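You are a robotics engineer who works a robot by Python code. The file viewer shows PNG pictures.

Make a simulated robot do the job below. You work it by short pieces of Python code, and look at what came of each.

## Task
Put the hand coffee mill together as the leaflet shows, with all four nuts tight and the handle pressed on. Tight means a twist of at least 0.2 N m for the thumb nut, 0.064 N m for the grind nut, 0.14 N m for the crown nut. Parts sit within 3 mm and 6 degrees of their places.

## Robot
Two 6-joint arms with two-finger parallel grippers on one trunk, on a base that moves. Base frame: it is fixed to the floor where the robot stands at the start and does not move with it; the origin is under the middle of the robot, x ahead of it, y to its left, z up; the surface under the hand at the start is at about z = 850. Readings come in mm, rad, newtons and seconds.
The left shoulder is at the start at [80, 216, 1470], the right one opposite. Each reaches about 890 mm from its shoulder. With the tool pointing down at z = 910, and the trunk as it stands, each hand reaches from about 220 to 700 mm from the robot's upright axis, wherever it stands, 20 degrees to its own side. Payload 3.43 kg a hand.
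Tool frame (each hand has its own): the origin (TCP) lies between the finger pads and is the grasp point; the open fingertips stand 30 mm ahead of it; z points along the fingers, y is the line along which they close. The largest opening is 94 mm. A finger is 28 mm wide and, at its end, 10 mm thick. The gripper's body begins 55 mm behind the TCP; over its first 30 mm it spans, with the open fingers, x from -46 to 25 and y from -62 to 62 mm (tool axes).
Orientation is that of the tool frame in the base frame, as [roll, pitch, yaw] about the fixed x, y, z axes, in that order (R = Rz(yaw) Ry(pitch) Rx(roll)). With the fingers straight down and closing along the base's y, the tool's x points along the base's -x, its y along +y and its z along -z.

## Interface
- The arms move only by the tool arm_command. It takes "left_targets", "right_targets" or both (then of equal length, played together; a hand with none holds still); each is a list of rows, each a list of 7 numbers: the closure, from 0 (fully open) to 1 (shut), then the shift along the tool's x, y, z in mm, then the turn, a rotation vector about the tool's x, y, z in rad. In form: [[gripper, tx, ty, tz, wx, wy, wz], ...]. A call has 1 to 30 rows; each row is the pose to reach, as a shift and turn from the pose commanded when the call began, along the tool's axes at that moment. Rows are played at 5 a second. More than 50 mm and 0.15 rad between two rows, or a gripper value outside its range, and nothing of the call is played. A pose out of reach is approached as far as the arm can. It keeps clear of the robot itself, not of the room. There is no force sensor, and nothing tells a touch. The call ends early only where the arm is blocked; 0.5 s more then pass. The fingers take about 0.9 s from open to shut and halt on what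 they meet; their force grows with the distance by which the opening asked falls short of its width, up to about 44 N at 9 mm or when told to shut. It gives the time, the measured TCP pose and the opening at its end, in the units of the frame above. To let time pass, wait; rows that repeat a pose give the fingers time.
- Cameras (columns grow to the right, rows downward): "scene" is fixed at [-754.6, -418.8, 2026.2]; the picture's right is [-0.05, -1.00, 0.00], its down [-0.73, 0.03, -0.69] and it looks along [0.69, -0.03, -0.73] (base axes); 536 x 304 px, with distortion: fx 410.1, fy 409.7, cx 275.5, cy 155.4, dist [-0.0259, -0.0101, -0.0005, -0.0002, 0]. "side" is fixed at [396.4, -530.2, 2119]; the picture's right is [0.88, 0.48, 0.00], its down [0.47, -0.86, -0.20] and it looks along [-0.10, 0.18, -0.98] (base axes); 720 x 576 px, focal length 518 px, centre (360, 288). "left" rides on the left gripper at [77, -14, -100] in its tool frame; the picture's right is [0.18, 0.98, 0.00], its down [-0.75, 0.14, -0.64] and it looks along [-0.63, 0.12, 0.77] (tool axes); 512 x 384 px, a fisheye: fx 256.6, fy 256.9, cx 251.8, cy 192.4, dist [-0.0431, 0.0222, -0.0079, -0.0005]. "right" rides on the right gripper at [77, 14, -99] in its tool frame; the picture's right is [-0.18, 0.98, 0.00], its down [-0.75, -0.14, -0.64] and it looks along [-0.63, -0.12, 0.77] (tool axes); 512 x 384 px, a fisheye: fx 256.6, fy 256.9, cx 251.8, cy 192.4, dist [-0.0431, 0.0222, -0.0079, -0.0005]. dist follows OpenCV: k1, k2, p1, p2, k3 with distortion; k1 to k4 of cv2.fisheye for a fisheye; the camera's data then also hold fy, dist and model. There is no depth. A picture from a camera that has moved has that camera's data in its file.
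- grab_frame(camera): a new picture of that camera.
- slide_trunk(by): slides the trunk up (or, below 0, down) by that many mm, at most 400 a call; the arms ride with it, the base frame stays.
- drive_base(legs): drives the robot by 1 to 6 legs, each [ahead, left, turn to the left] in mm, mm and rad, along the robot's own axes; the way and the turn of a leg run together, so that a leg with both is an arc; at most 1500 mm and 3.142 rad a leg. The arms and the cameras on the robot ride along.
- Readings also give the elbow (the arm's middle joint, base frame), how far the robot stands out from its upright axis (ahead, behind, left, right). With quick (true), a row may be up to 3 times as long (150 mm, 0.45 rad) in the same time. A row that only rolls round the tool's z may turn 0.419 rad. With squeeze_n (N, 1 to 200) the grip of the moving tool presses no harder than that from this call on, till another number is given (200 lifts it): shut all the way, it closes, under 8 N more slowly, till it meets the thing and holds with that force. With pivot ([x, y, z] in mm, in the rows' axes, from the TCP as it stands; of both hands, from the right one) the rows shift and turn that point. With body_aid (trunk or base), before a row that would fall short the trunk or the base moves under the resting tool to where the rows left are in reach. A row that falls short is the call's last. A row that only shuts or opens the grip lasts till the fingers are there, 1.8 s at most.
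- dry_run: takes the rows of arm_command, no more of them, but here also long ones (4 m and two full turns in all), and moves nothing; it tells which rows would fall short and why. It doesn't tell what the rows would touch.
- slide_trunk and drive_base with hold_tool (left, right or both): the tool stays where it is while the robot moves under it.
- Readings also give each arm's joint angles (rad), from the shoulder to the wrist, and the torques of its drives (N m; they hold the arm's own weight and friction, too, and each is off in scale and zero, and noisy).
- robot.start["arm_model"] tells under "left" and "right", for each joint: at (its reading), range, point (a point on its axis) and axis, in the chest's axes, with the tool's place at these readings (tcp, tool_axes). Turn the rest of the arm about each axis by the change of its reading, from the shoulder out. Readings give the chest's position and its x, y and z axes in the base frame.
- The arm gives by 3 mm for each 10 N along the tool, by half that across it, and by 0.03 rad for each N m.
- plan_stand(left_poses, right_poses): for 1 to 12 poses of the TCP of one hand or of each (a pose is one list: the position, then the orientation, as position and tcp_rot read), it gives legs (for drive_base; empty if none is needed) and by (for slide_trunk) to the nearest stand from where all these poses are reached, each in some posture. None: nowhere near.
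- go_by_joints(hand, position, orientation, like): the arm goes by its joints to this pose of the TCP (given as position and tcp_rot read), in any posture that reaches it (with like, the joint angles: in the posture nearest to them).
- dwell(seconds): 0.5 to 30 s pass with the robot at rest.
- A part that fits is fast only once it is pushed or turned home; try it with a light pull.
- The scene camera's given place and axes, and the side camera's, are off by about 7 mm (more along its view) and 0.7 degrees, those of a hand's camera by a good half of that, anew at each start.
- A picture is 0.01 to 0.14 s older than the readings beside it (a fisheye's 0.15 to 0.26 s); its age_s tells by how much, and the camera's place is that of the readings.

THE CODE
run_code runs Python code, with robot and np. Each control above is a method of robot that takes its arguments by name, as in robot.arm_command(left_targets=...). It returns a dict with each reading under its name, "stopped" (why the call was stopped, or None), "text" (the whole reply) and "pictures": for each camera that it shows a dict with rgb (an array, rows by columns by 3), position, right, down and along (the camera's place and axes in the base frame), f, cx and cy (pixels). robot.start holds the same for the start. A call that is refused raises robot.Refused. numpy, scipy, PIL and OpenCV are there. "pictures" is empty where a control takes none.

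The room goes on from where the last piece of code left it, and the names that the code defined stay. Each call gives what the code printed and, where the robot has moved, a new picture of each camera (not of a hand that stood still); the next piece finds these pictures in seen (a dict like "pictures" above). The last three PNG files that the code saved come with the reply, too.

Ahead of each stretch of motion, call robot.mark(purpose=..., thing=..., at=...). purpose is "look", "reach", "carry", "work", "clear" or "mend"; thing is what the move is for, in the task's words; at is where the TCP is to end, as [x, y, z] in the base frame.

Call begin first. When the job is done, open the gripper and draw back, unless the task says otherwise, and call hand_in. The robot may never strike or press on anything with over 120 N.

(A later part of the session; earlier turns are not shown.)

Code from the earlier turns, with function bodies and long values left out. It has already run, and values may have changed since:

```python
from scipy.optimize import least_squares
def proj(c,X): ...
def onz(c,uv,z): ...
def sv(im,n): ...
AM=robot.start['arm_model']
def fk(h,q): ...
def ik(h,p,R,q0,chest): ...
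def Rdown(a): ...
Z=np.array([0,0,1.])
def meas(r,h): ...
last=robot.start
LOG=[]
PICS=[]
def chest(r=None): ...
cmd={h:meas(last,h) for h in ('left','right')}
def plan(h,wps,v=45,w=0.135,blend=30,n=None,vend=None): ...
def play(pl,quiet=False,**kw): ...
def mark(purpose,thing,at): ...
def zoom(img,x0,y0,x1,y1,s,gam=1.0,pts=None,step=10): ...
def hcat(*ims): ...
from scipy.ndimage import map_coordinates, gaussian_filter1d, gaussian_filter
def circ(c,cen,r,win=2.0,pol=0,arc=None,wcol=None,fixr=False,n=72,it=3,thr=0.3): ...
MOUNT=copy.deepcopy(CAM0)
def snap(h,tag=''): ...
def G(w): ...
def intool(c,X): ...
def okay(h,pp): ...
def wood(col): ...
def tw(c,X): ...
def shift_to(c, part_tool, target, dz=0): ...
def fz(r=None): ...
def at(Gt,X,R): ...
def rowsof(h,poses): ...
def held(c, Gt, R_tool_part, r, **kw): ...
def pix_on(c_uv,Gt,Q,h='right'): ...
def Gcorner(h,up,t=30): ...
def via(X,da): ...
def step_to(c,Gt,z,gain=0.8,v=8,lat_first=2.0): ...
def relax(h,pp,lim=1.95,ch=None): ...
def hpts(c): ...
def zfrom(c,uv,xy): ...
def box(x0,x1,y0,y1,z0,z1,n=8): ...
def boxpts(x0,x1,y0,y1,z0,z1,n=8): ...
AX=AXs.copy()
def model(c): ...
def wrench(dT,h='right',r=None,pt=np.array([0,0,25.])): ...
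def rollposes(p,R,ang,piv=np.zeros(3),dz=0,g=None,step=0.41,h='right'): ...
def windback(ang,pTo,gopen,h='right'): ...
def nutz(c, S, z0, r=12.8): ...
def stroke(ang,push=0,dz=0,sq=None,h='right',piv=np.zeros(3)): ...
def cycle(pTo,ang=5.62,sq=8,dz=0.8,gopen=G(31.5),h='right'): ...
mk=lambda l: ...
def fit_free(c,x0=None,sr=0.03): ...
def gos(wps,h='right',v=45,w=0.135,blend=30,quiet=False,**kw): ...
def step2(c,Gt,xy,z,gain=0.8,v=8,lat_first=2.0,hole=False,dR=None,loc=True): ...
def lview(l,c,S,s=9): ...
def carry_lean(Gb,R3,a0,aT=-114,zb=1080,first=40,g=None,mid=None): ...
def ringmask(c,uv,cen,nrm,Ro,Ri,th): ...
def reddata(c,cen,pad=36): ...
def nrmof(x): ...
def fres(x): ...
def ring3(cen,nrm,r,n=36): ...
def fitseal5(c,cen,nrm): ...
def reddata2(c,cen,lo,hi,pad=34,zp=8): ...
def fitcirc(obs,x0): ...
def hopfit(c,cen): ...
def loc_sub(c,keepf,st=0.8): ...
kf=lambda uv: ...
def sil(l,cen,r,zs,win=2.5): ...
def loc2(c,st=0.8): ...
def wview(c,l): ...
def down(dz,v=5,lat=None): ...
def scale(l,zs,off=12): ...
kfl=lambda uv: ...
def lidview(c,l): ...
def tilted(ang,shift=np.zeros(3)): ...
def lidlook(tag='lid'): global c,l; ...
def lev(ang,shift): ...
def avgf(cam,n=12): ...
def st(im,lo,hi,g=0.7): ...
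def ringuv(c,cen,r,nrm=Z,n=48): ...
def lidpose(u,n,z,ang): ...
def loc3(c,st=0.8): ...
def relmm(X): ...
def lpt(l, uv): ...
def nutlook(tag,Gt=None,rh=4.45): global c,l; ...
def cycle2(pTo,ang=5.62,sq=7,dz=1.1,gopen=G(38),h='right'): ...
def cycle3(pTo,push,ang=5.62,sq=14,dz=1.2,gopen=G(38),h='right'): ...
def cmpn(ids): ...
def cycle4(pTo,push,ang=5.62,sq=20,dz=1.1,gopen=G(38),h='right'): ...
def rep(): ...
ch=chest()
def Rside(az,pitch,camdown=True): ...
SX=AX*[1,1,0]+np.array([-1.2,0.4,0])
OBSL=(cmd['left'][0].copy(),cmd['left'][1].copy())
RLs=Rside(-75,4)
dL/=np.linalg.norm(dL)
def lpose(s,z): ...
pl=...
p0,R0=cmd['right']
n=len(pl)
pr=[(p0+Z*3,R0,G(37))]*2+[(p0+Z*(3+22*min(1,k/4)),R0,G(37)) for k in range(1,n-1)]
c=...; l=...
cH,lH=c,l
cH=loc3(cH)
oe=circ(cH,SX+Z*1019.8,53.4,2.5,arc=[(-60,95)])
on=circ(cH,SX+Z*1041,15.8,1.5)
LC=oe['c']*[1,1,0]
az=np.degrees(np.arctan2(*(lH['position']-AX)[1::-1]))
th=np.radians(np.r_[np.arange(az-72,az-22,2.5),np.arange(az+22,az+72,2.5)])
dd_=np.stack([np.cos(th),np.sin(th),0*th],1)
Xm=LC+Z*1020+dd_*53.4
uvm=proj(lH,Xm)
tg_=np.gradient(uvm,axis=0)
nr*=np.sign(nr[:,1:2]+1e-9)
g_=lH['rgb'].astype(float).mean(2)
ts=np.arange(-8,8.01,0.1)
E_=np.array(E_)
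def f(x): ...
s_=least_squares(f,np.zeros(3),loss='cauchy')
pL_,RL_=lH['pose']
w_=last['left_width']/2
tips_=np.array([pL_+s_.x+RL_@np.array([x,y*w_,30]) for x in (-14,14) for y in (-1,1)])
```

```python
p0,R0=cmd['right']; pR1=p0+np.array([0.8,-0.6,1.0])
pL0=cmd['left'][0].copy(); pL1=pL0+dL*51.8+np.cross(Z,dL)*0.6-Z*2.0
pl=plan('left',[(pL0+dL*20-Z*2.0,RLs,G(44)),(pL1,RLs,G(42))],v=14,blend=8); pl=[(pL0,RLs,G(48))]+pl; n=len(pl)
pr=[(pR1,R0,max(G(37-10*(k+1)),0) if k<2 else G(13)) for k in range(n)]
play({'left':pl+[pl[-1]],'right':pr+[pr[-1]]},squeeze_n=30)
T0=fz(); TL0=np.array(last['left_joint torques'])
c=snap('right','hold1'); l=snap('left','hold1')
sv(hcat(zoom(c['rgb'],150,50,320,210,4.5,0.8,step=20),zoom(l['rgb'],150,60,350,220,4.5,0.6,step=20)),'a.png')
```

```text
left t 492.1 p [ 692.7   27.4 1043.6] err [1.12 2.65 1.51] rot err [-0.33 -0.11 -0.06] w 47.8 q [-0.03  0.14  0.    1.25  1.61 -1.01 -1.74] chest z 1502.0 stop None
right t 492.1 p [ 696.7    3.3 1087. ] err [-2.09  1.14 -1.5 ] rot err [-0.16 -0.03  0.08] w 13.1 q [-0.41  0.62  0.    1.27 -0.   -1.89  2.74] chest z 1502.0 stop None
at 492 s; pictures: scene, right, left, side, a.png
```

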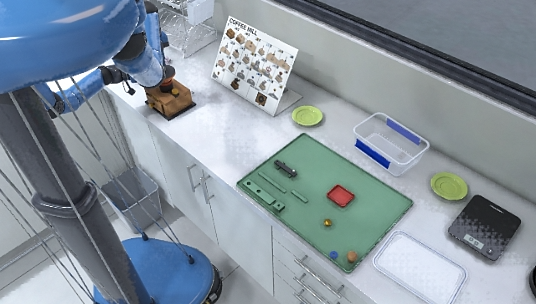

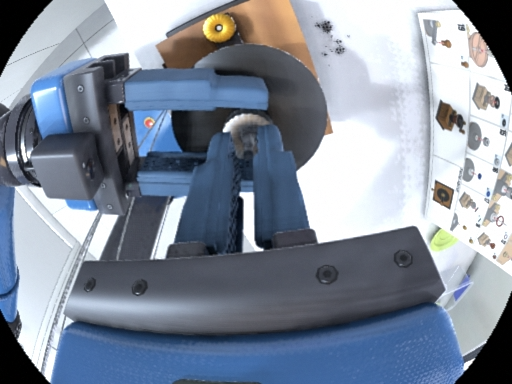

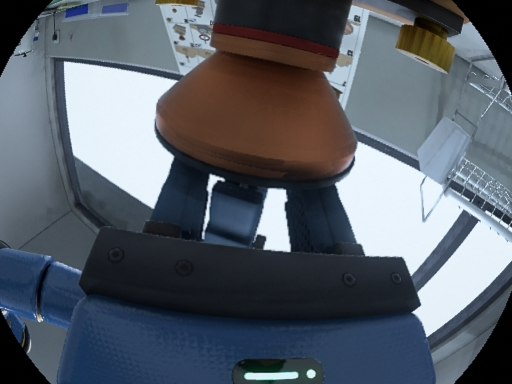

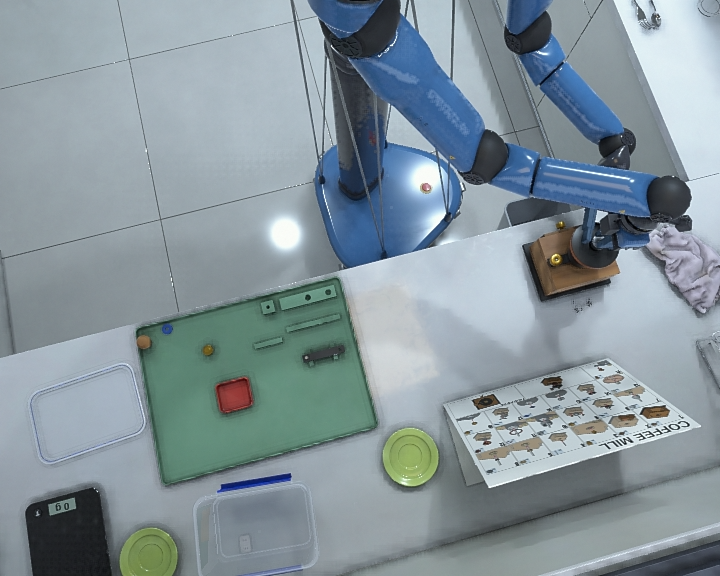

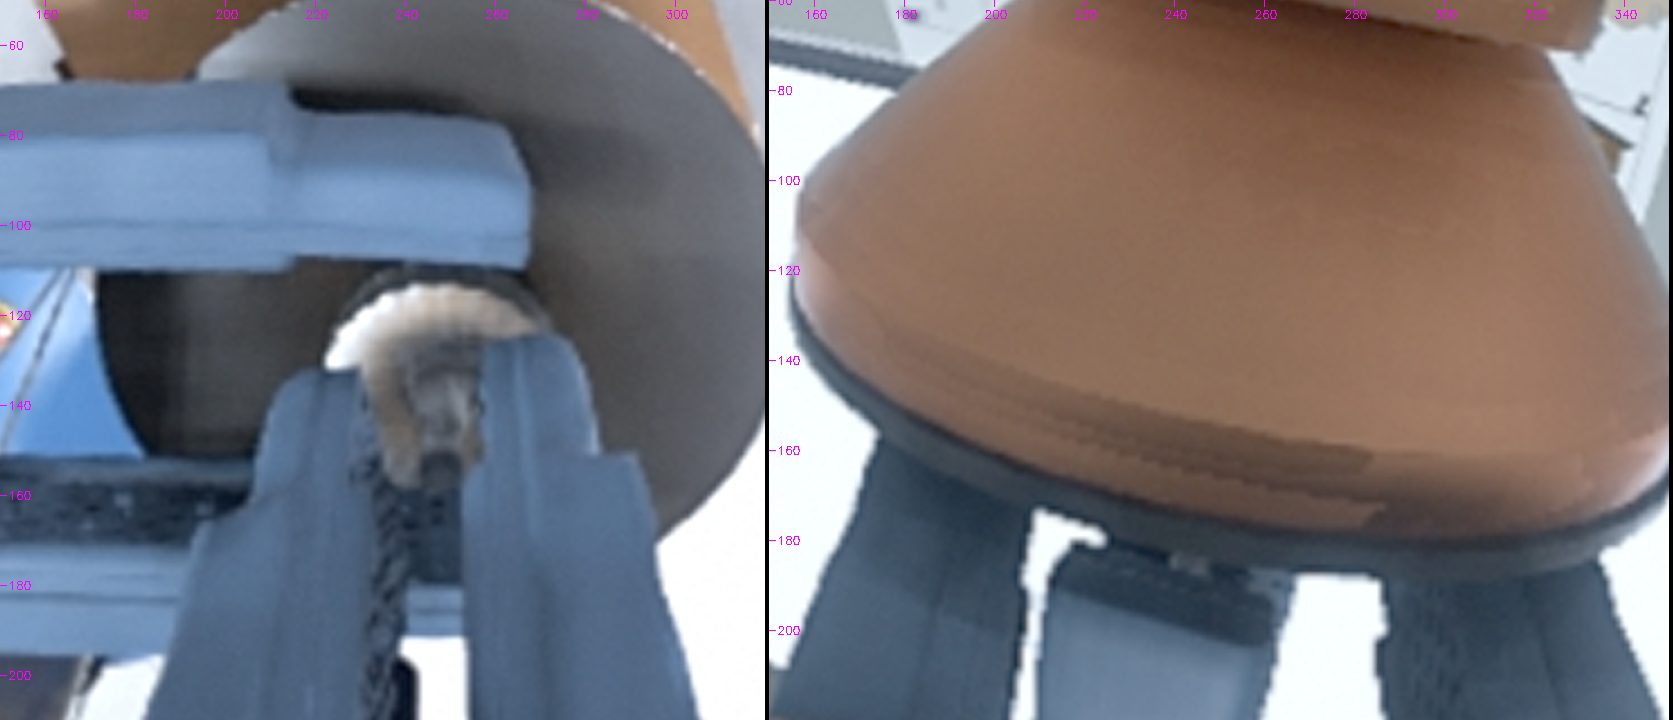

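```python
c=loc3(c); sdir=np.cross(Z,dL)
on=circ(c,AX+np.array([-0.9,1,1041]),15.8,1.5,arc=[(-30,90)],fixr=True); NC=on['c']*[1,1,0]; print('nut',(NC-AX).round(2))
for zt in (1051,1053):
    a_=onz(c,np.array([[240,109.5],[200,178.5],[267,109]]),zt); print(zt,[((x-NC)@sdir).round(1) for x in a_],((a_[2]-NC)@dL).round(1))
print('nut in right tool',intool(c,NC+Z*1060).round(2))
pL_=np.array(last['left_position'])+s_.x; print('left side offset',((pL_-NC)@sdir).round(2))
```

```text
dp [ 0.42  1.03 -0.25] [26  0 20  6] mad 0.07
nut [-1.42  1.42  0.  ]
1051 [np.float64(21.6), np.float64(-25.8), np.float64(23.3)] 8.0
1053 [np.float64(22.4), np.float64(-24.2), np.float64(24.1)] 7.8
nut in right tool [-0.22 -0.55 26.4 ]
left side offset 0.71
at 492 s; pictures: none, as the robot has not moved
```

```python
mark('work','grind nut',cmd['right'][0])
play({'left':[(cmd['left'][0],RLs,1.0)],'right':[(cmd['right'][0],cmd['right'][1],1.0)]},squeeze_n=32)
tot=0; rep(); print('left w',last['left_width'],(np.array(last['left_joint torques'])-TL0).round(2))
T6=[]
for k in range(4):
    p,R=cmd['right']; play({'right':rollposes(p,R,-0.2,g=1.0)},quiet=True); tot-=0.2; rep()
    if (fz()-T0)[6]<-0.17: break
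print('left w',last['left_width'],(np.array(last['left_joint torques'])-TL0).round(2),T0)
c=snap('right','tight1'); l=snap('left','tight1')
sv(hcat(zoom(c['rgb'],190,80,310,200,6,0.8,step=20),zoom(l['rgb'],150,60,350,220,4.5,0.6,step=20)),'a.png')
```

```text
left t 493.9 p [ 692.5   26.9 1043.8] err [0.92 2.15 1.71] rot err [-0.32 -0.16 -0.12] w 31.0 q [-0.03  0.14  0.    1.25  1.61 -1.01 -1.74] chest z 1502.0 stop None
right t 493.9 p [ 696.5    2.7 1087.1] err [-2.29  0.54 -1.4 ] rot err [-0.06 -0.3   0.14] w 3.4 q [-0.41  0.62  0.    1.27 -0.   -1.88  2.74] chest z 1502.0 stop None
tot 0 dT6 0.07 q6 2.742 lag 0.0024 w 3.4 z 1087.1 F [ 1.5  1.1 -1.6]
left w 31.0 [0.88 0.36 0.21 0.72 0.18 0.29 0.15]
tot -0.2 dT6 -0.02 q6 2.545 lag -0.0006 w 3.5 z 1087.0 F [ 1.5  1.9 -1.3]
tot -0.4 dT6 -0.01 q6 2.34 lag 0.0034 w 3.5 z 1087.1 F [0.7 1.4 1. ]
tot -0.6 dT6 -0.05 q6 2.145 lag 0.0004 w 3.4 z 1086.2 F [-1.1  1.5  1.5]
tot -0.8 dT6 -0.02 q6 1.943 lag 0.0025 w 3.6 z 1086.1 F [0.3 1.7 1.3]
left w 31.0 [ 0.18  1.3   0.33  1.55  0.51  0.16 -0.06] [ 0.23 19.18 -0.18  6.78 -0.02  0.02 -0.01]
at 496 s; pictures: scene, right, left, side, a.png
```

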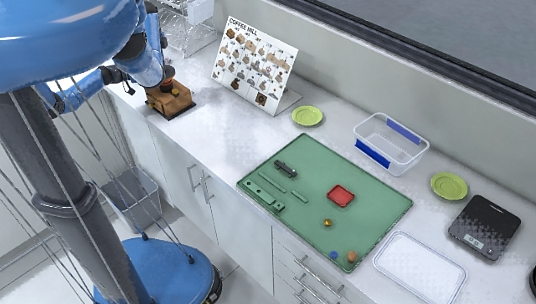

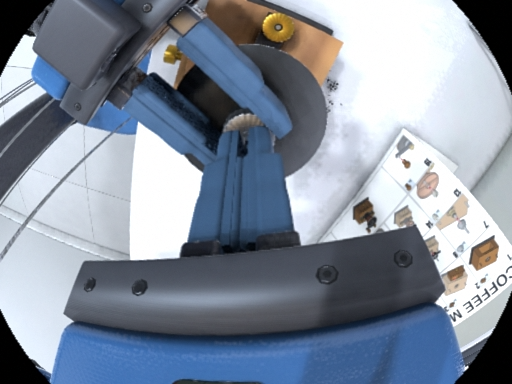

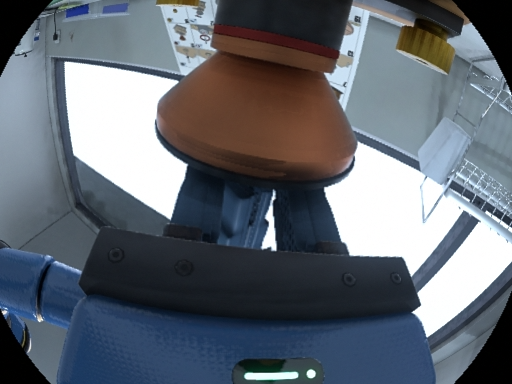

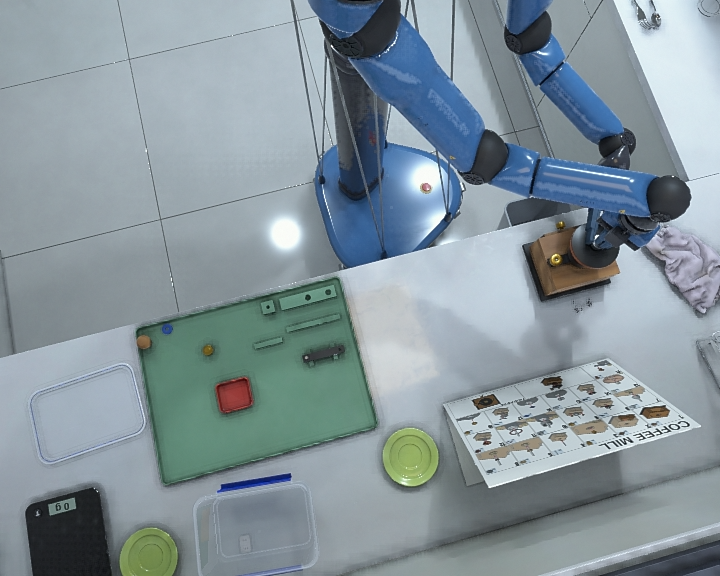

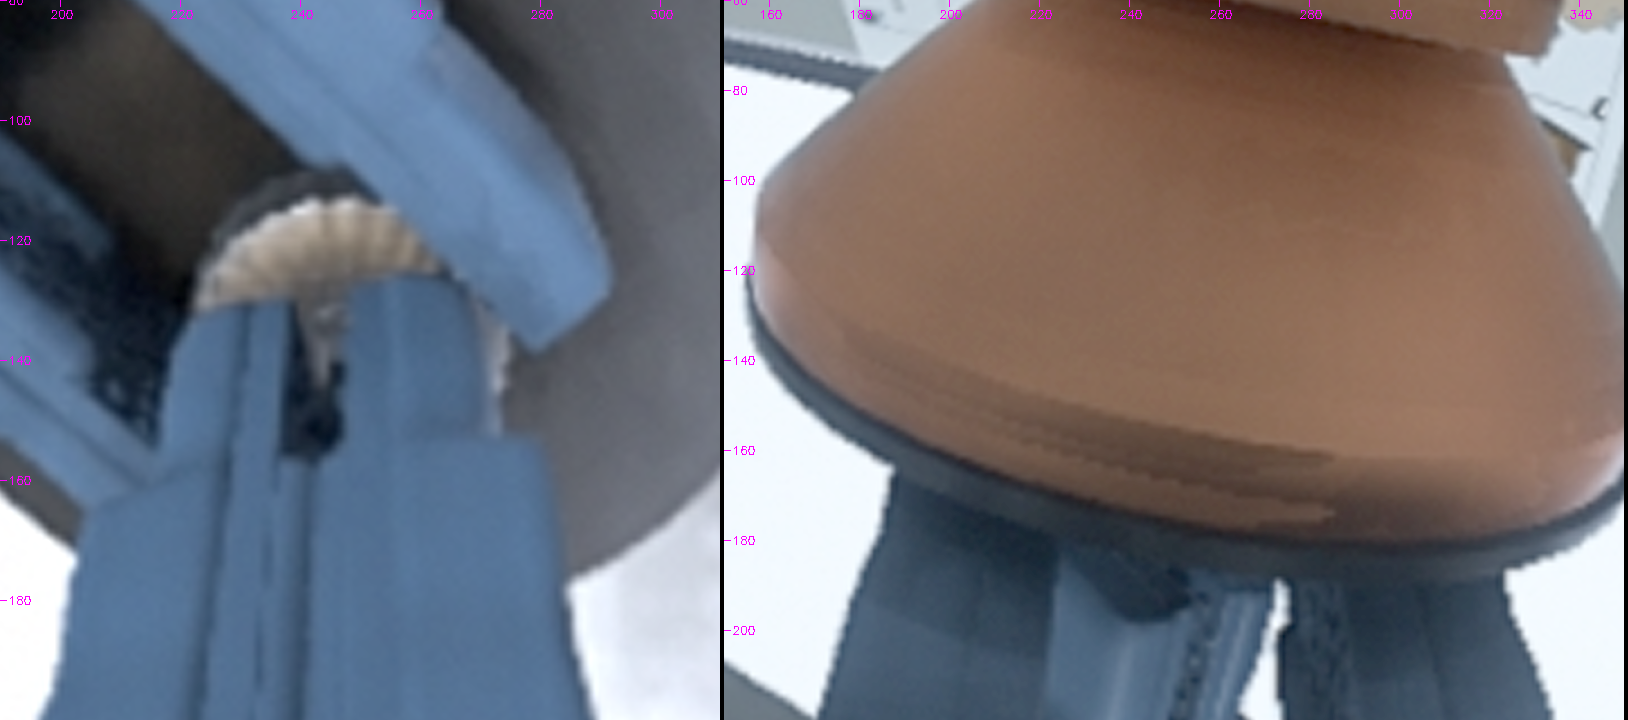

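```python
for k in range(11):
    p,R=cmd['right']; play({'right':rollposes(p,R,-0.41,dz=-0.06,g=1.0)},quiet=True); tot-=0.41; rep()
    if (fz()-T0)[6]<-0.13: break
print('left w',last['left_width'],(np.array(last['left_joint torques'])-TL0).round(2),T0)
c=snap('right','tight2'); l=snap('left','tight2')
sv(hcat(zoom(c['rgb'],190,80,310,200,6,0.8,step=20),zoom(l['rgb'],150,60,350,220,4.5,0.6,step=20)),'a.png')
```

```text
tot -1.21 dT6 -0.05 q6 1.534 lag -0.0016 w 3.6 z 1086.5 F [ 1.1  3.2 -0.4]
tot -1.62 dT6 0.01 q6 1.121 lag 0.0034 w 3.3 z 1086.4 F [1.3 0.8 1.1]
tot -2.03 dT6 0.02 q6 0.71 lag 0.0034 w 3.6 z 1086.4 F [ 0.4  0.1 -0.6]
tot -2.44 dT6 0.05 q6 0.305 lag -0.0006 w 3.6 z 1087.0 F [ 0.4 -0.1  0.3]
tot -2.85 dT6 -0.04 q6 -0.108 lag 0.0006 w 3.6 z 1087.2 F [-2.2  0.4  0.9]
tot -3.26 dT6 -0.03 q6 -0.52 lag 0.0046 w 3.6 z 1087.2 F [-0.   0.1  0.6]
tot -3.67 dT6 0.05 q6 -0.925 lag 0.0006 w 3.6 z 1086.4 F [-0.1  0.2 -1.2]
tot -4.08 dT6 0.0 q6 -1.34 lag 0.0036 w 3.6 z 1086.4 F [ 1.6  1.9 -1.9]
tot -4.49 dT6 -0.04 q6 -1.747 lag 0.0016 w 3.6 z 1086.5 F [ 1.8  1.7 -2. ]
tot -4.9 dT6 -0.06 q6 -2.157 lag 0.0006 w 3.6 z 1086.6 F [ 2.3  1.9 -2.4]
tot -5.31 dT6 -0.02 q6 -2.564 lag -0.0004 w 3.5 z 1086.6 F [ 2.2  1.1 -2.1]
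left w 30.9 [ 1.47 -0.64 -0.44 -0.69 -0.01  0.62  0.03] [ 0.23 19.18 -0.18  6.78 -0.02  0.02 -0.01]
at 503 s; pictures: scene, right, side, a.png
```

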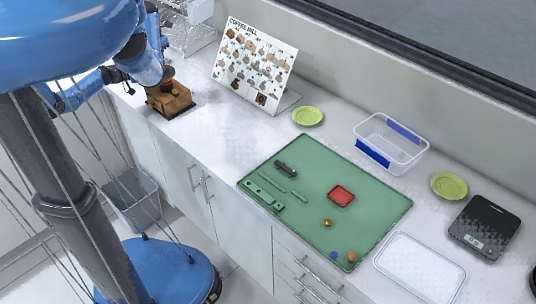

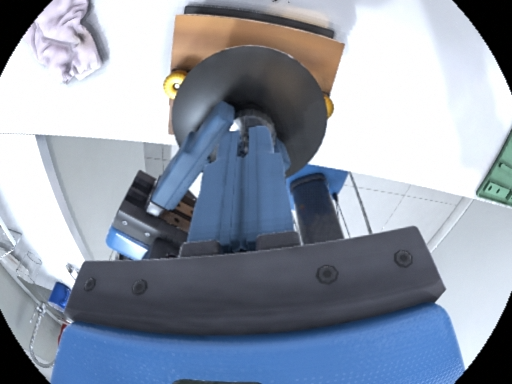

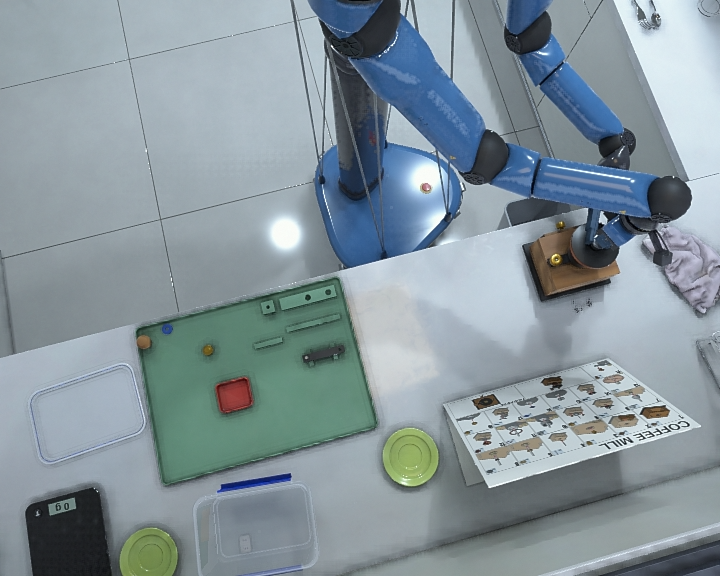

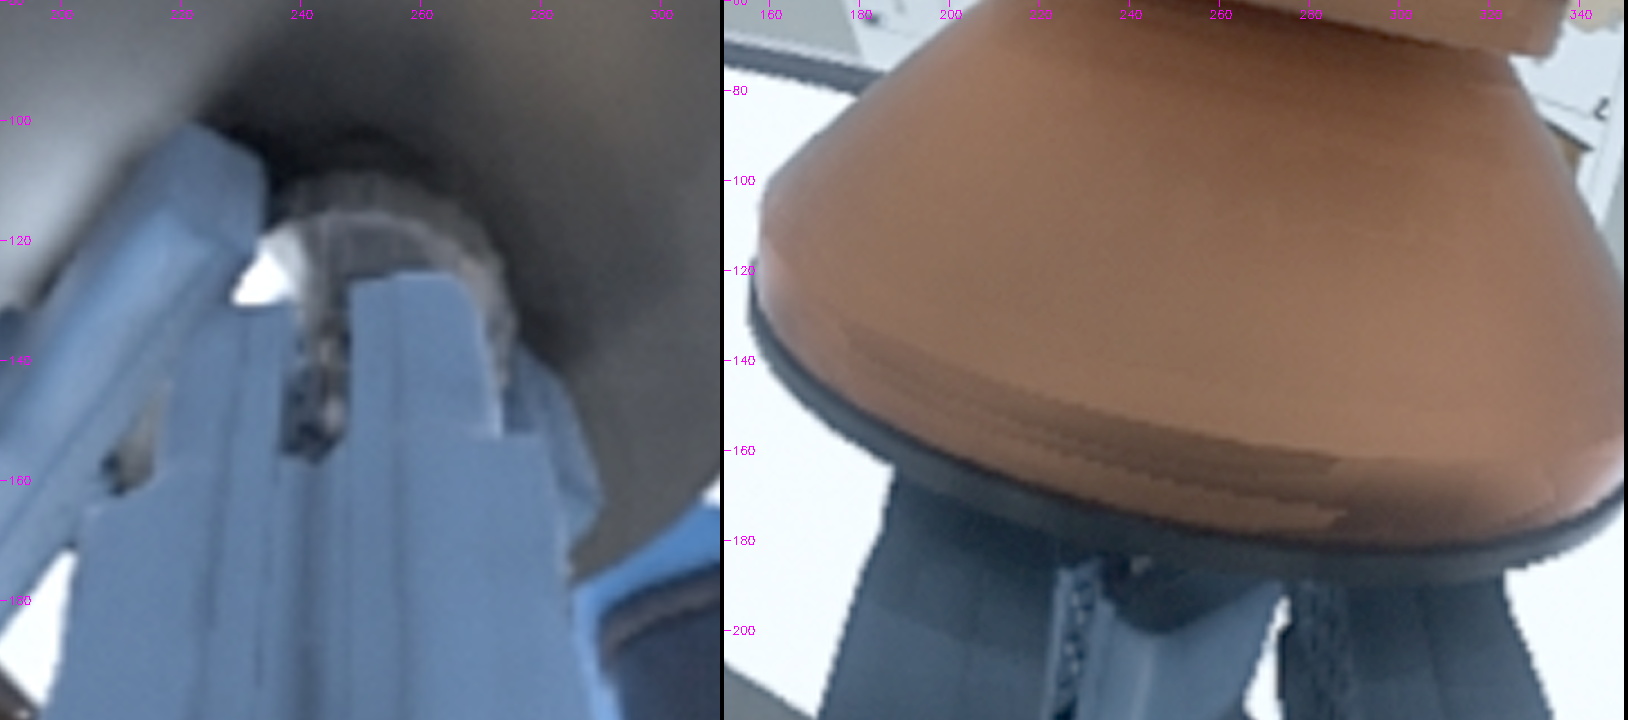

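```python
rows=[]
for r in LOG:
    try:
        R=meas(r,'right')[1]
        if R[2,2]<-0.995: rows.append((r['time'],r['right_joint angles'][6],r['right_joint torques'][6],r['right_width'],r['right_position'][2]))
    except Exception as e: pass
for x in rows: print('%.1f q6 %.2f T6 %.2f w %.1f z %.0f'%x)
```

```text
2.1 q6 -0.59 T6 0.02 w 94.2 z 999
10.8 q6 0.88 T6 -0.04 w 94.2 z 974
12.4 q6 0.75 T6 0.05 w 94.2 z 976
14.0 q6 0.81 T6 0.03 w 94.2 z 986
15.0 q6 0.55 T6 0.05 w 38.0 z 984
16.5 q6 0.55 T6 0.00 w 38.0 z 914
17.4 q6 0.56 T6 -0.08 w 9.2 z 913
18.8 q6 0.55 T6 0.02 w 9.2 z 983
24.5 q6 -0.16 T6 0.07 w 9.1 z 937
25.8 q6 -0.22 T6 0.01 w 9.1 z 933
27.5 q6 -0.34 T6 -0.06 w 9.1 z 932
28.2 q6 -0.34 T6 -0.01 w 18.1 z 931
30.3 q6 -0.26 T6 -0.02 w 18.1 z 922
31.4 q6 -0.29 T6 0.01 w 18.1 z 924
32.7 q6 -0.26 T6 -0.03 w 18.1 z 928
34.4 q6 -0.26 T6 0.02 w 18.1 z 926
39.2 q6 -1.00 T6 -0.01 w 44.0 z 933
41.6 q6 -1.01 T6 0.05 w 32.1 z 895
42.3 q6 -1.01 T6 0.00 w 17.7 z 895
46.3 q6 -0.90 T6 0.01 w 17.7 z 986
47.4 q6 -0.90 T6 -0.03 w 17.7 z 978
48.5 q6 -0.90 T6 -0.02 w 17.7 z 967
49.2 q6 -0.90 T6 0.05 w 17.7 z 967
50.1 q6 -0.90 T6 -0.01 w 30.5 z 967
51.4 q6 -0.90 T6 0.03 w 31.6 z 997
55.8 q6 -0.81 T6 -0.01 w 50.3 z 970
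57.1 q6 -0.89 T6 0.04 w 22.0 z 958
57.7 q6 -0.89 T6 -0.04 w 6.9 z 957
58.0 q6 -0.89 T6 0.00 w 6.9 z 957
62.7 q6 -0.61 T6 0.04 w 6.9 z 1050
63.7 q6 -0.61 T6 -0.01 w 6.9 z 1050
64.6 q6 -0.61 T6 0.00 w 6.9 z 1046
65.6 q6 -0.61 T6 0.01 w 6.9 z 1040
66.7 q6 -0.61 T6 -0.02 w 6.9 z 1030
67.2 q6 -0.61 T6 -0.02 w 6.9 z 1030
68.1 q6 -0.61 T6 -0.02 w 33.8 z 1029
68.4 q6 -0.61 T6 0.01 w 33.8 z 1030
164.4 q6 -1.82 T6 0.05 w 44.9 z 922
165.4 q6 -1.83 T6 0.04 w 40.8 z 892
166.5 q6 -1.83 T6 -0.01 w 35.7 z 891
167.8 q6 -1.82 T6 0.03 w 23.5 z 889
168.0 q6 -1.82 T6 0.00 w 23.5 z 889
172.2 q6 -2.87 T6 0.05 w 23.5 z 1016
173.1 q6 -2.87 T6 0.03 w 23.5 z 1001
174.0 q6 -2.87 T6 0.02 w 23.5 z 995
174.8 q6 -2.87 T6 0.02 w 23.5 z 988
175.6 q6 -2.87 T6 -0.01 w 23.5 z 984
176.2 q6 -2.87 T6 0.01 w 23.5 z 984
179.7 q6 2.78 T6 0.04 w 23.5 z 984
183.6 q6 -2.84 T6 0.03 w 31.5 z 984
187.8 q6 2.79 T6 -0.05 w 23.8 z 983
195.9 q6 2.79 T6 0.03 w 23.6 z 981
203.7 q6 2.79 T6 0.01 w 23.5 z 982
212.3 q6 2.78 T6 0.03 w 24.6 z 982
221.4 q6 2.79 T6 -0.04 w 24.0 z 981
230.1 q6 2.79 T6 -0.10 w 24.5 z 981
233.2 q6 1.33 T6 0.02 w 23.6 z 982
233.9 q6 1.47 T6 0.33 w 23.6 z 982
234.7 q6 1.55 T6 0.36 w 23.6 z 982
235.7 q6 1.56 T6 0.03 w 31.9 z 981
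240.9 q6 -2.64 T6 0.04 w 37.4 z 923
242.2 q6 -2.63 T6 -0.02 w 33.5 z 890
244.2 q6 -2.64 T6 0.01 w 23.8 z 890
249.9 q6 -2.82 T6 0.00 w 23.8 z 1023
250.8 q6 -2.81 T6 0.06 w 23.8 z 998
251.8 q6 -2.81 T6 -0.01 w 23.8 z 990
255.6 q6 2.81 T6 0.02 w 23.8 z 985
263.5 q6 2.81 T6 0.05 w 23.9 z 982
271.5 q6 2.81 T6 -0.01 w 23.7 z 982
279.4 q6 2.81 T6 0.03 w 23.8 z 981
285.3 q6 -1.21 T6 0.03 w 23.7 z 982
286.1 q6 -0.41 T6 0.04 w 23.7 z 981
286.8 q6 0.39 T6 0.00 w 23.7 z 981
287.7 q6 1.18 T6 0.23 w 24.4 z 981
288.5 q6 1.26 T6 0.28 w 23.8 z 981
289.3 q6 1.36 T6 0.30 w 23.8 z 981
289.9 q6 1.45 T6 0.32 w 23.8 z 981
290.5 q6 1.53 T6 0.30 w 23.8 z 981
291.9 q6 1.55 T6 0.03 w 31.8 z 980
350.8 q6 0.30 T6 -0.04 w 19.3 z 1024
418.7 q6 -0.60 T6 0.03 w 43.7 z 907
419.6 q6 -0.59 T6 0.01 w 43.7 z 885
420.9 q6 -0.59 T6 -0.05 w 30.6 z 885
427.5 q6 -2.86 T6 0.03 w 30.6 z 1104
428.9 q6 -2.86 T6 -0.02 w 30.6 z 1085
429.9 q6 -2.86 T6 0.01 w 30.6 z 1078
430.8 q6 -2.86 T6 -0.01 w 30.6 z 1075
431.4 q6 -2.86 T6 0.01 w 30.6 z 1071
432.3 q6 -2.86 T6 0.01 w 30.6 z 1068
432.9 q6 -2.86 T6 0.02 w 30.6 z 1068
436.2 q6 2.77 T6 0.04 w 30.7 z 1067
444.1 q6 2.77 T6 0.00 w 29.5 z 1065
452.3 q6 2.77 T6 -0.05 w 29.2 z 1065
456.2 q6 -2.85 T6 0.05 w 38.3 z 1067
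460.7 q6 2.76 T6 0.02 w 29.0 z 1065
462.2 q6 1.55 T6 -0.01 w 38.1 z 1065
469.2 q6 2.76 T6 0.05 w 29.2 z 1065
473.5 q6 -2.86 T6 0.05 w 37.9 z 1066
478.0 q6 2.76 T6 0.03 w 29.1 z 1064
484.1 q6 -1.26 T6 0.05 w 29.1 z 1065
485.0 q6 -0.46 T6 0.05 w 29.1 z 1064
485.8 q6 0.34 T6 0.06 w 29.1 z 1064
486.5 q6 1.14 T6 0.06 w 29.2 z 1065
487.4 q6 1.94 T6 0.07 w 28.9 z 1065
488.3 q6 2.74 T6 0.06 w 29.4 z 1065
490.2 q6 2.74 T6 -0.03 w 37.0 z 1085
492.1 q6 2.74 T6 -0.01 w 13.1 z 1087
493.9 q6 2.74 T6 0.06 w 3.4 z 1087
494.5 q6 2.54 T6 -0.03 w 3.5 z 1087
495.1 q6 2.34 T6 -0.02 w 3.5 z 1087
495.6 q6 2.15 T6 -0.06 w 3.4 z 1086
496.1 q6 1.94 T6 -0.03 w 3.6 z 1086
496.7 q6 1.53 T6 -0.06 w 3.6 z 1086
497.4 q6 1.12 T6 0.00 w 3.3 z 1086
498.0 q6 0.71 T6 0.01 w 3.6 z 1086
498.6 q6 0.30 T6 0.04 w 3.6 z 1087
499.3 q6 -0.11 T6 -0.05 w 3.6 z 1087
499.9 q6 -0.52 T6 -0.04 w 3.6 z 1087
500.5 q6 -0.93 T6 0.04 w 3.6 z 1086
501.2 q6 -1.34 T6 -0.01 w 3.6 z 1086
502.0 q6 -1.75 T6 -0.05 w 3.6 z 1086
502.6 q6 -2.16 T6 -0.07 w 3.6 z 1087
503.1 q6 -2.56 T6 -0.03 w 3.5 z 1087
at 503 s; pictures: none, as the robot has not moved
```

```python
p,R=cmd['right']; pp=[(p,R,G(13))]+rollposes(p,R,5.31,dz=0.66,g=G(13))
play({'right':pp+[pp[-1]]})
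c=snap('right','hold2'); l=snap('left','hold2')
h1=[p for p in PICS if p.get('tag')=='hold1' and p['cam']=='right'][0]; h1l=[p for p in PICS if p.get('tag')=='hold1' and p['cam']=='left'][0]
sv(hcat(*[zoom(st(x.astype(float),20,200,0.9),218,100,280,170,11,1,step=5) for x in (h1['rgb'],avgf('right',5))]),'a.png')
sv(hcat(*[zoom(st(x.astype(float),0,120,0.9),210,165,280,215,10,1,step=5) for x in (h1l['rgb'],avgf('left',5))]),'b.png')
print(h1['tcp'][0],c['tcp'][0])
```

```text
right t 506.8 p [ 697.7    2.9 1086.5] err [-1.09  0.74 -2.  ] rot err [-0.17  0.1  -0.2 ] w 12.5 q [-0.41  0.62  0.    1.26 -0.   -1.88  2.75] chest z 1502.9 stop None
[ 696.7    3.3 1087. ] [ 697.7    2.9 1086.5]
at 507 s; pictures: scene, right, side, a.png, b.png
```

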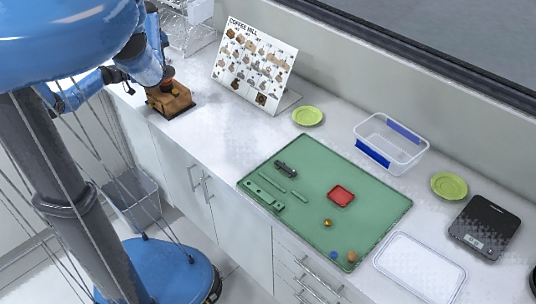

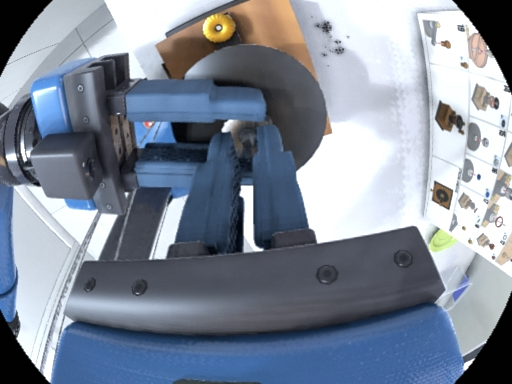

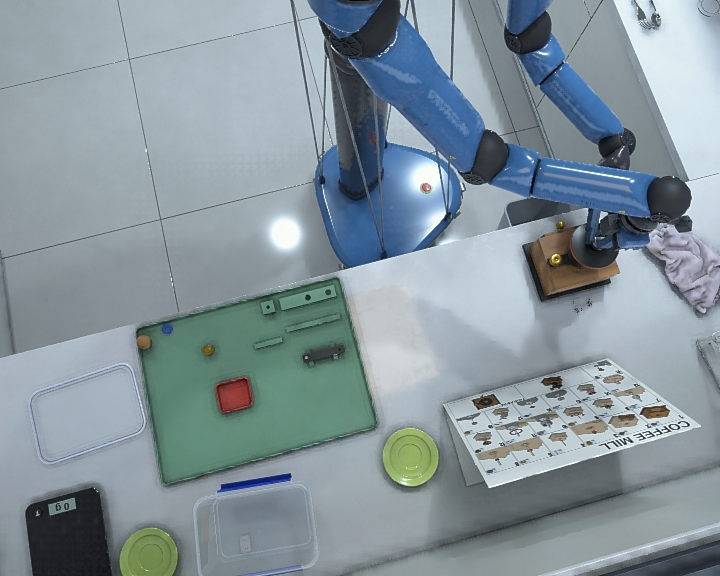

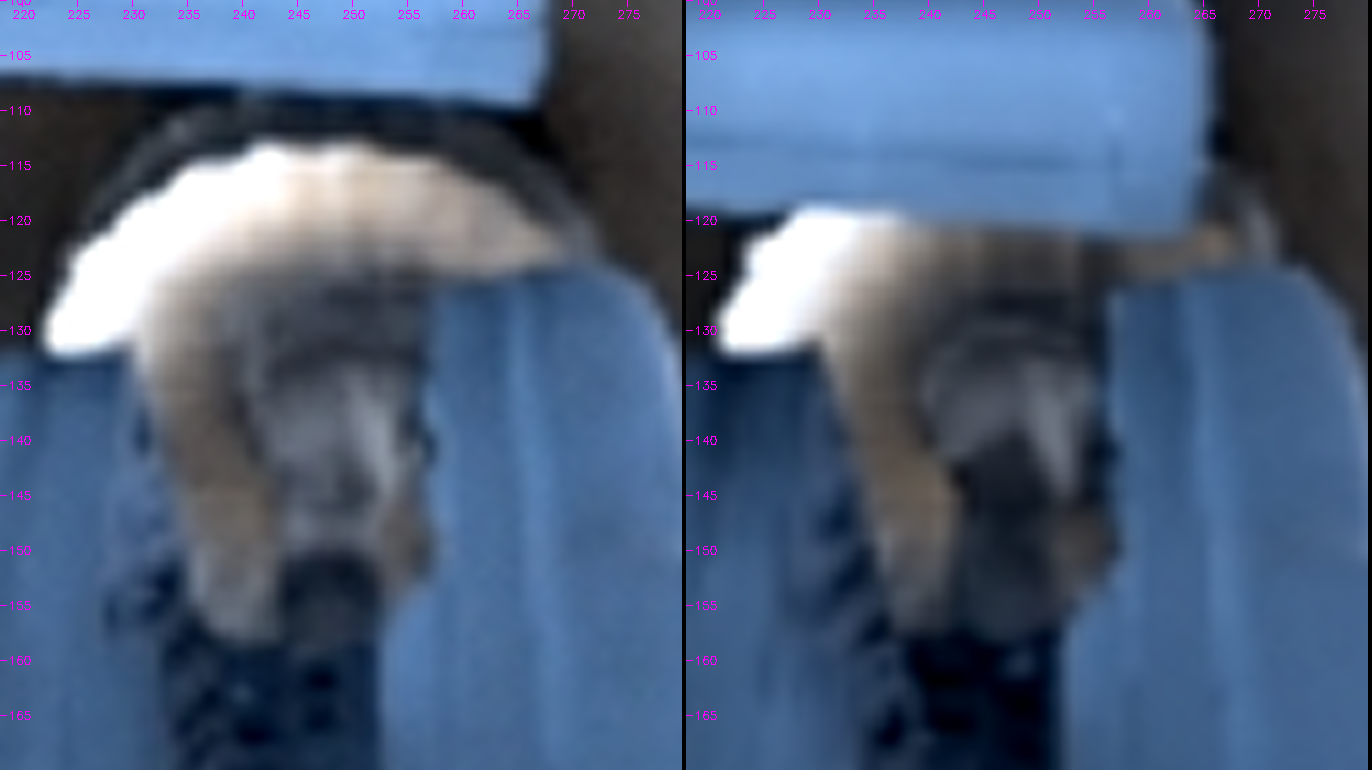

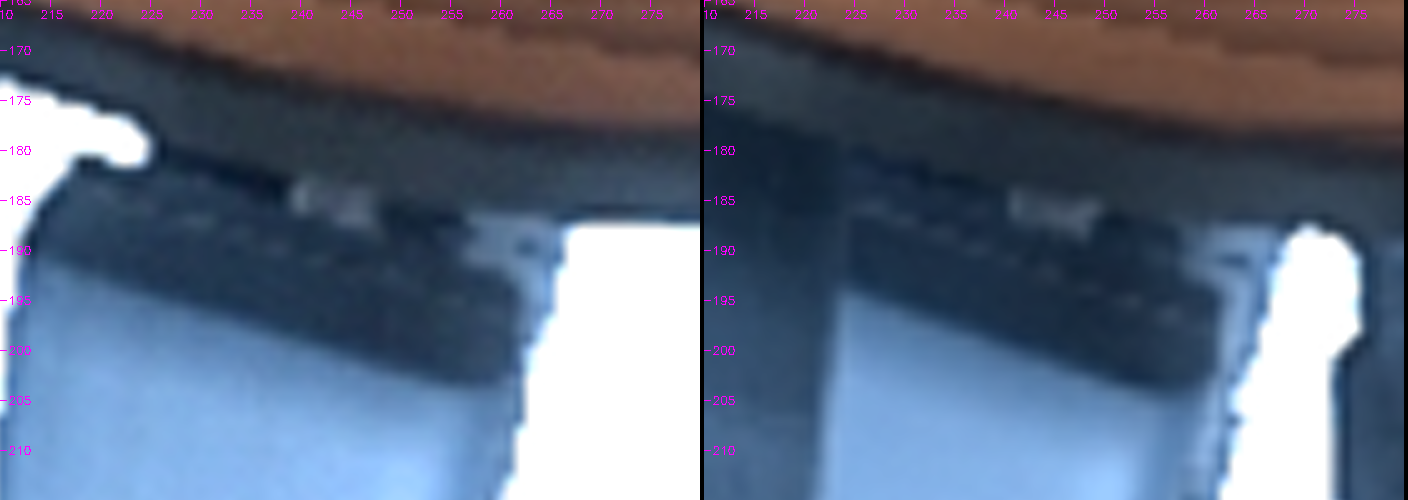

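```python
def leftfix(lH,LC,spans=((-75,-30),(30,75))):
    az=np.degrees(np.arctan2(*(lH['position']-AX)[1::-1])); th=np.radians(np.concatenate([np.arange(az+a,az+b,2.0) for a,b in spans])); dd_=np.stack([np.cos(th),np.sin(th),0*th],1)
    x0=np.array([-2.2,1.9,-2.6])
    uvm=proj(dict(lH,position=lH['position']+x0),LC+Z*1020+dd_*53.4); tg_=np.gradient(uvm,axis=0); nr=np.stack([-tg_[:,1],tg_[:,0]],1); nr/=np.linalg.norm(nr,axis=1)[:,None]
    cen=proj(lH,LC+Z*1020); nr*=np.sign(((uvm-cen)*nr).sum(1))[:,None]
    g_=lH['rgb'].astype(float).mean(2); ts=np.arange(-7,7.01,0.1); E_=[]
    for q_,n_ in zip(uvm,nr):
        pr_=map_coordinates(g_,[q_[1]+ts*n_[1],q_[0]+ts*n_[0]],order=1); gr=np.gradient(gaussian_filter1d(pr_,5)); k=np.argmax(gr)
        if pr_[-1]>180: E_.append(q_+ts[k]*n_)
    E_=np.array(E_)
    def f(x):
        Xc=onz(dict(lH,position=lH['position']+x),E_,1020); return np.r_[(np.linalg.norm((Xc-LC)[:,:2],axis=1)-53.4)/0.3,(x-x0)/1.5]
    s=least_squares(f,x0,loss='cauchy'); print('left true-read',s.x.round(2),len(E_),np.abs(s.fun[:-3]).mean().round(2)); return s.x,E_
c=loc3(c); oe=circ(c,LC+Z*1019.8,53.4,2.5,arc=[(-150,30)]); print('lid',(oe['c']-AX).round(2),oe['r'])
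xL,E_=leftfix(l,oe['c']*[1,1,0],spans=((-75,-12),(12,75)))
pL_,RL_=l['pose']; w_=last['left_width']/2
tips_=np.array([pL_+xL+RL_@np.array([x,y*w_,30]) for x in (-14,14) for y in (-1,1)]); print('z',tips_[:,2].round(1),'s',((tips_-NC)@dL).round(1),'t',((tips_-NC)@sdir).round(1))
sv(hcat(zoom(c['rgb'],170,40,340,200,4.5,0.8,step=20,pts=[proj(c,tips_),oe['uv']]),zoom(l['rgb'],140,90,370,220,4.5,0.8,step=20,pts=[E_])),'a.png')
```

```text
dp [-0.16  0.63 -0.03] [26  0 20 10] mad 0.17
lid [  -1.3     0.88 1019.8 ] 53.2323911865085
left true-read [-1.    0.23 -2.33] 46 0.62
z [1052.  1052.  1024.1 1024.1] s [7.4 7.4 5.5 5.5] t [-15.4  15.5 -15.4  15.5]
at 507 s; pictures: a.png
```

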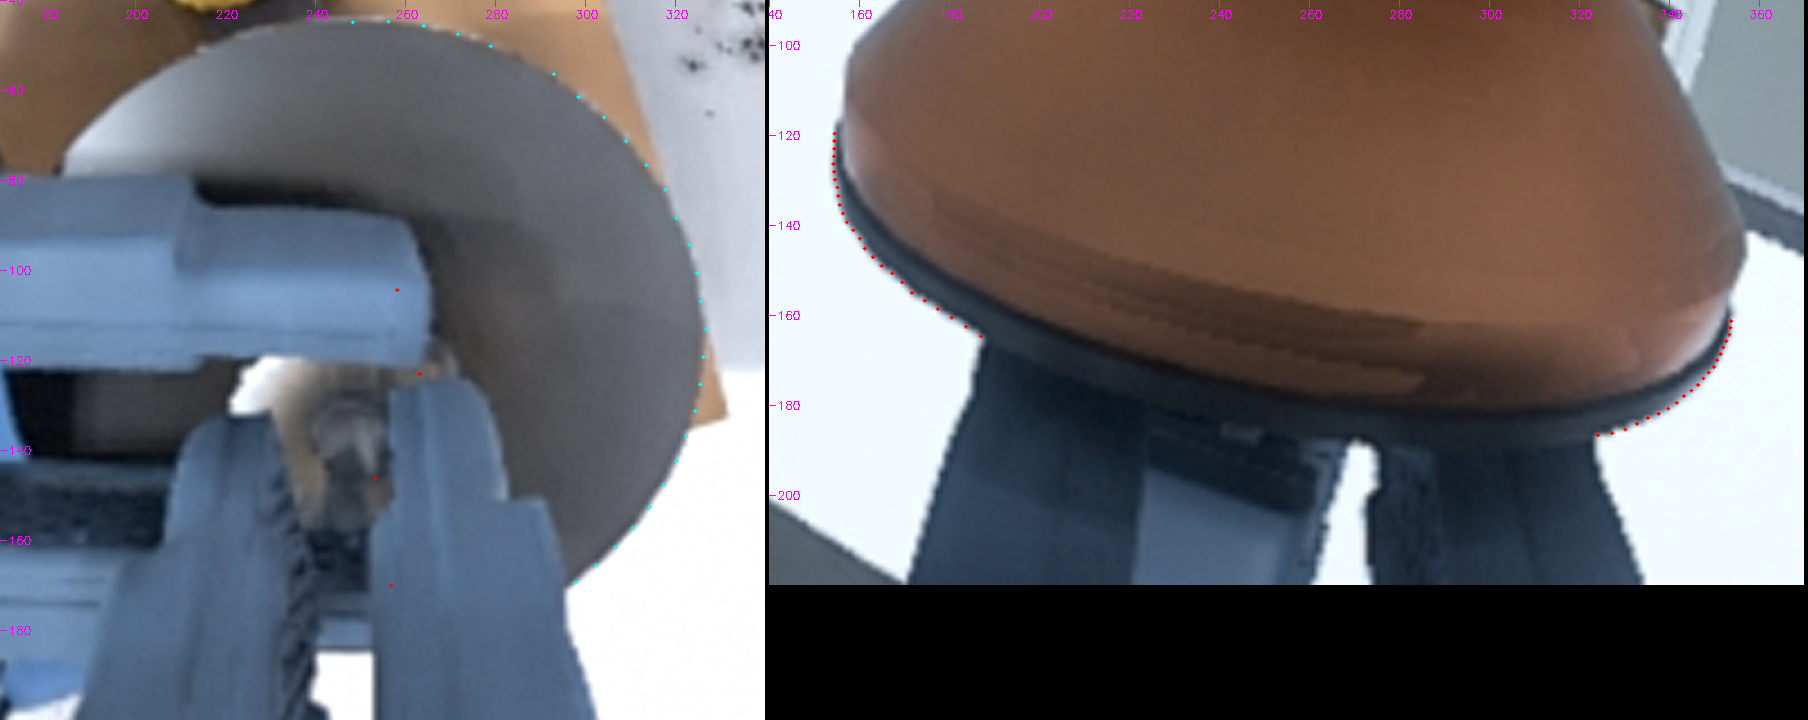

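```python
pv=cmd['right'][0].copy(); a_now=np.degrees(np.arctan2(-cmd['right'][1][1,0],-cmd['right'][1][0,0])); print(a_now,pv)
def rpose(a,z,off=7.0): 
    R=Rdown(a); return (pv*[1,1,0]+Z*z-R[:,0]*off,R)
pL2=cmd['left'][0]-dL*3.5-Z*3.2
aa=np.linspace(a_now,-120,6)[1:]
pr=[rpose(a,pv[2],7*(k+1)/5)+(G(13),) for k,a in enumerate(aa)]+[rpose(-120,z)+(G(13),) for z in (1084,1080,1077.3,1077.3)]
pl=[(cmd['left'][0],RLs,G(58))]*2+[(pL2,RLs,G(58))]*(len(pr)-2)
if okay('right',pr) and okay('left',pl):
    mark('reach','shaft',pr[-1][0])
    play({'left':pl,'right':pr})
    c=snap('right','sq0'); l=snap('left','sq0')
    sv(hcat(zoom(st(avgf('right',4),20,220,0.9),205,95,295,185,8,1,step=10),zoom(l['rgb'],170,130,330,230,5,0.6,step=20)),'a.png')
```

```text
-148.856365273261 [ 698.79    2.16 1088.5 ]
left t 508.7 p [ 691.6   27.8 1039.5] err [ 0.92 -0.33  0.61] rot err [-0.17 -0.05 -0.06] w 58.0 q [-0.02  0.14  0.    1.25  1.61 -1.02 -1.75] chest z 1502.9 stop None
right t 508.7 p [ 691.2   -4.2 1075.1] err [-4.09 -0.29 -2.2 ] rot err [-0.18  0.14  0.1 ] w 12.5 q [-0.4   0.6   0.    1.27 -0.   -1.87  2.23] chest z 1502.9 stop None
at 509 s; pictures: scene, right, left, side, a.png
```

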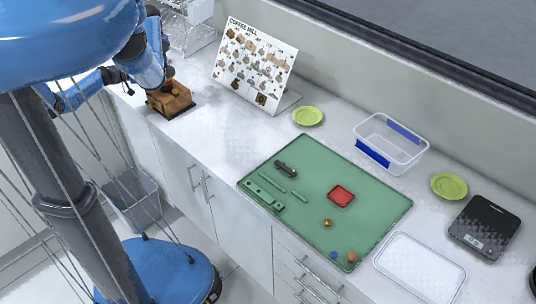

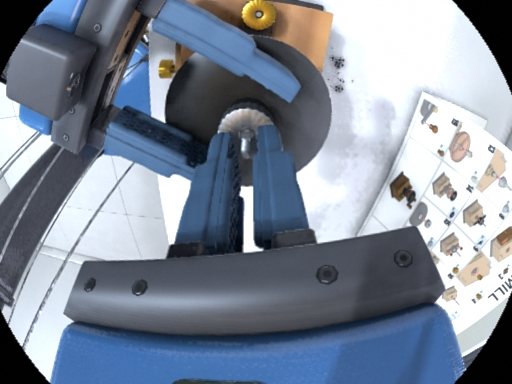

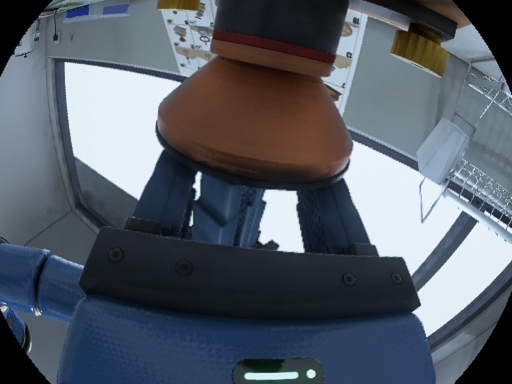

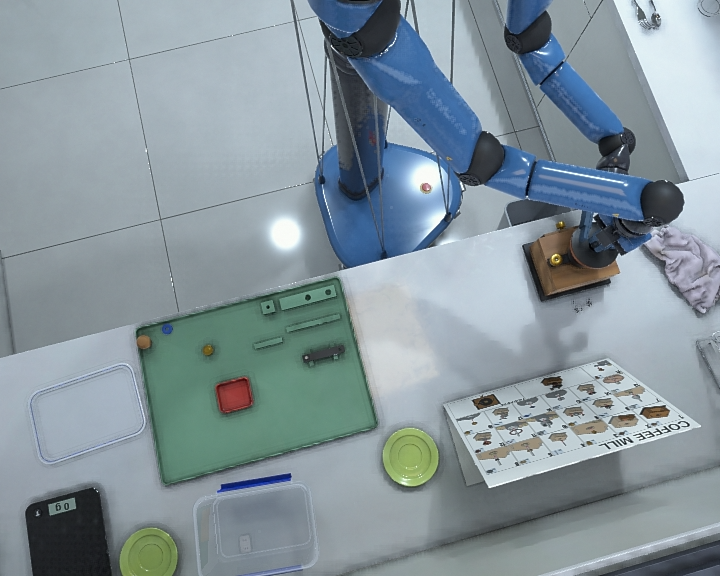

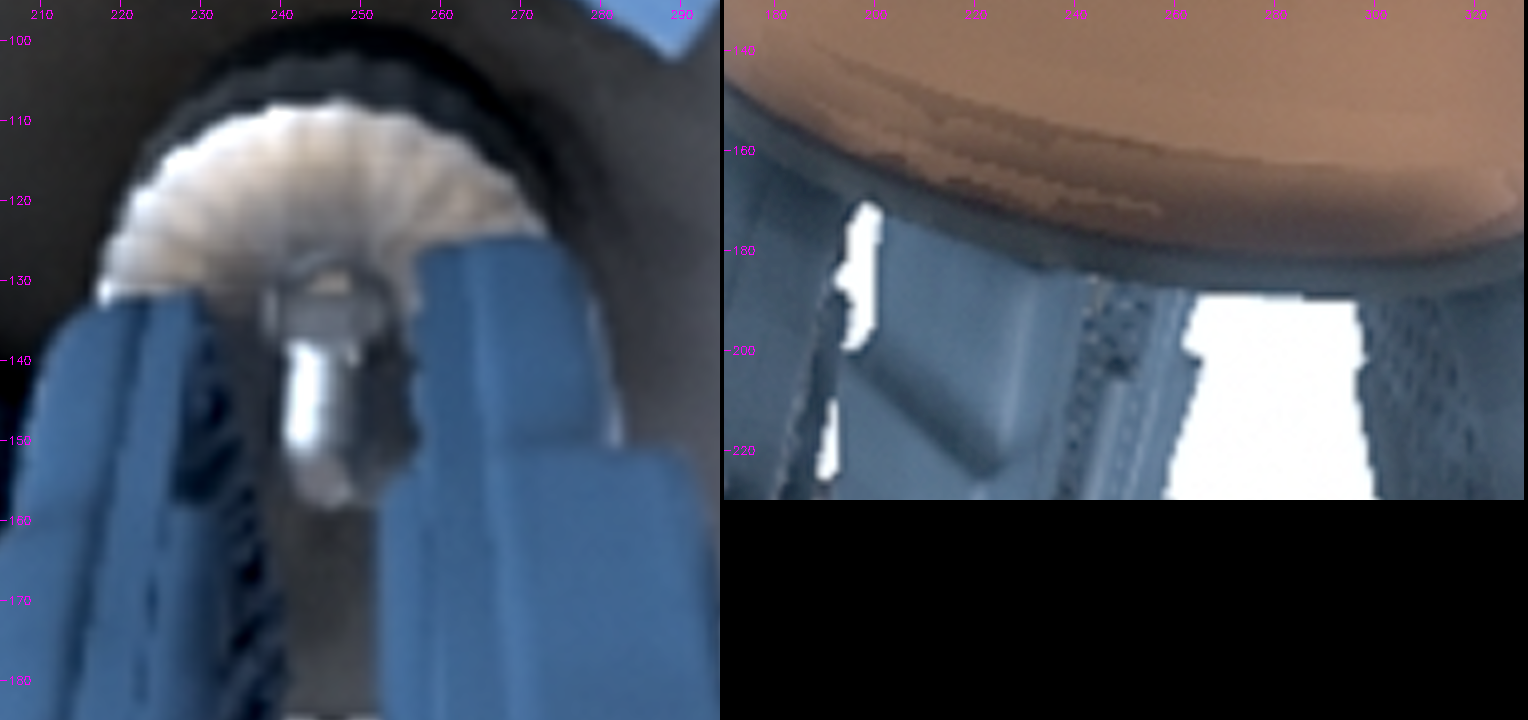

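```python
c=loc3(c)
on=circ(c,NC+Z*1041,15.8,1.5,arc=[(-10,130)],fixr=True); print('nut',(on['c']-AX).round(2),'in tool',intool(c,on['c']).round(2),'TCP',c['pose'][0].round(1))
for nm,uv,z in (('tip',(245.3,154.5),1063),('sq top front',(245,137.5),1051)):
    X=onz(c,np.array(uv,float),z); print(nm,(X-AX).round(1),intool(c,X).round(1))
xL,E_=leftfix(l,LC*0+oe['c']*[1,1,0],spans=((-75,-12),(12,75)))
pL_,RL_=l['pose']; tips_=np.array([pL_+xL+RL_@np.array([x,y*15.,30]) for x in (-14,14) for y in (-1,1)]); print('z',tips_[:,2].round(1),'s',((tips_-on['c'])@dL).round(1),'t',((tips_-on['c'])@sdir).round(1))
```

```text
dp [1.57 0.78 0.72] [11  0 15  2] mad 0.12
nut [  -0.71    0.88 1041.  ] in tool [ 7.28  0.07 34.53] TCP [ 693.8   -3.4 1075.6]
tip [  -0.1    1.6 1063. ] [ 8.1  0.2 12.5]
sq top front [   1.4    3.8 1051. ] [10.8  0.4 24.5]
left true-read [-1.58  1.1  -1.36] 31 0.69
z [1049.5 1049.5 1021.6 1021.6] s [3.6 3.6 1.7 1.7] t [-15.1  14.9 -15.2  14.8]
at 509 s; pictures: none, as the robot has not moved
```

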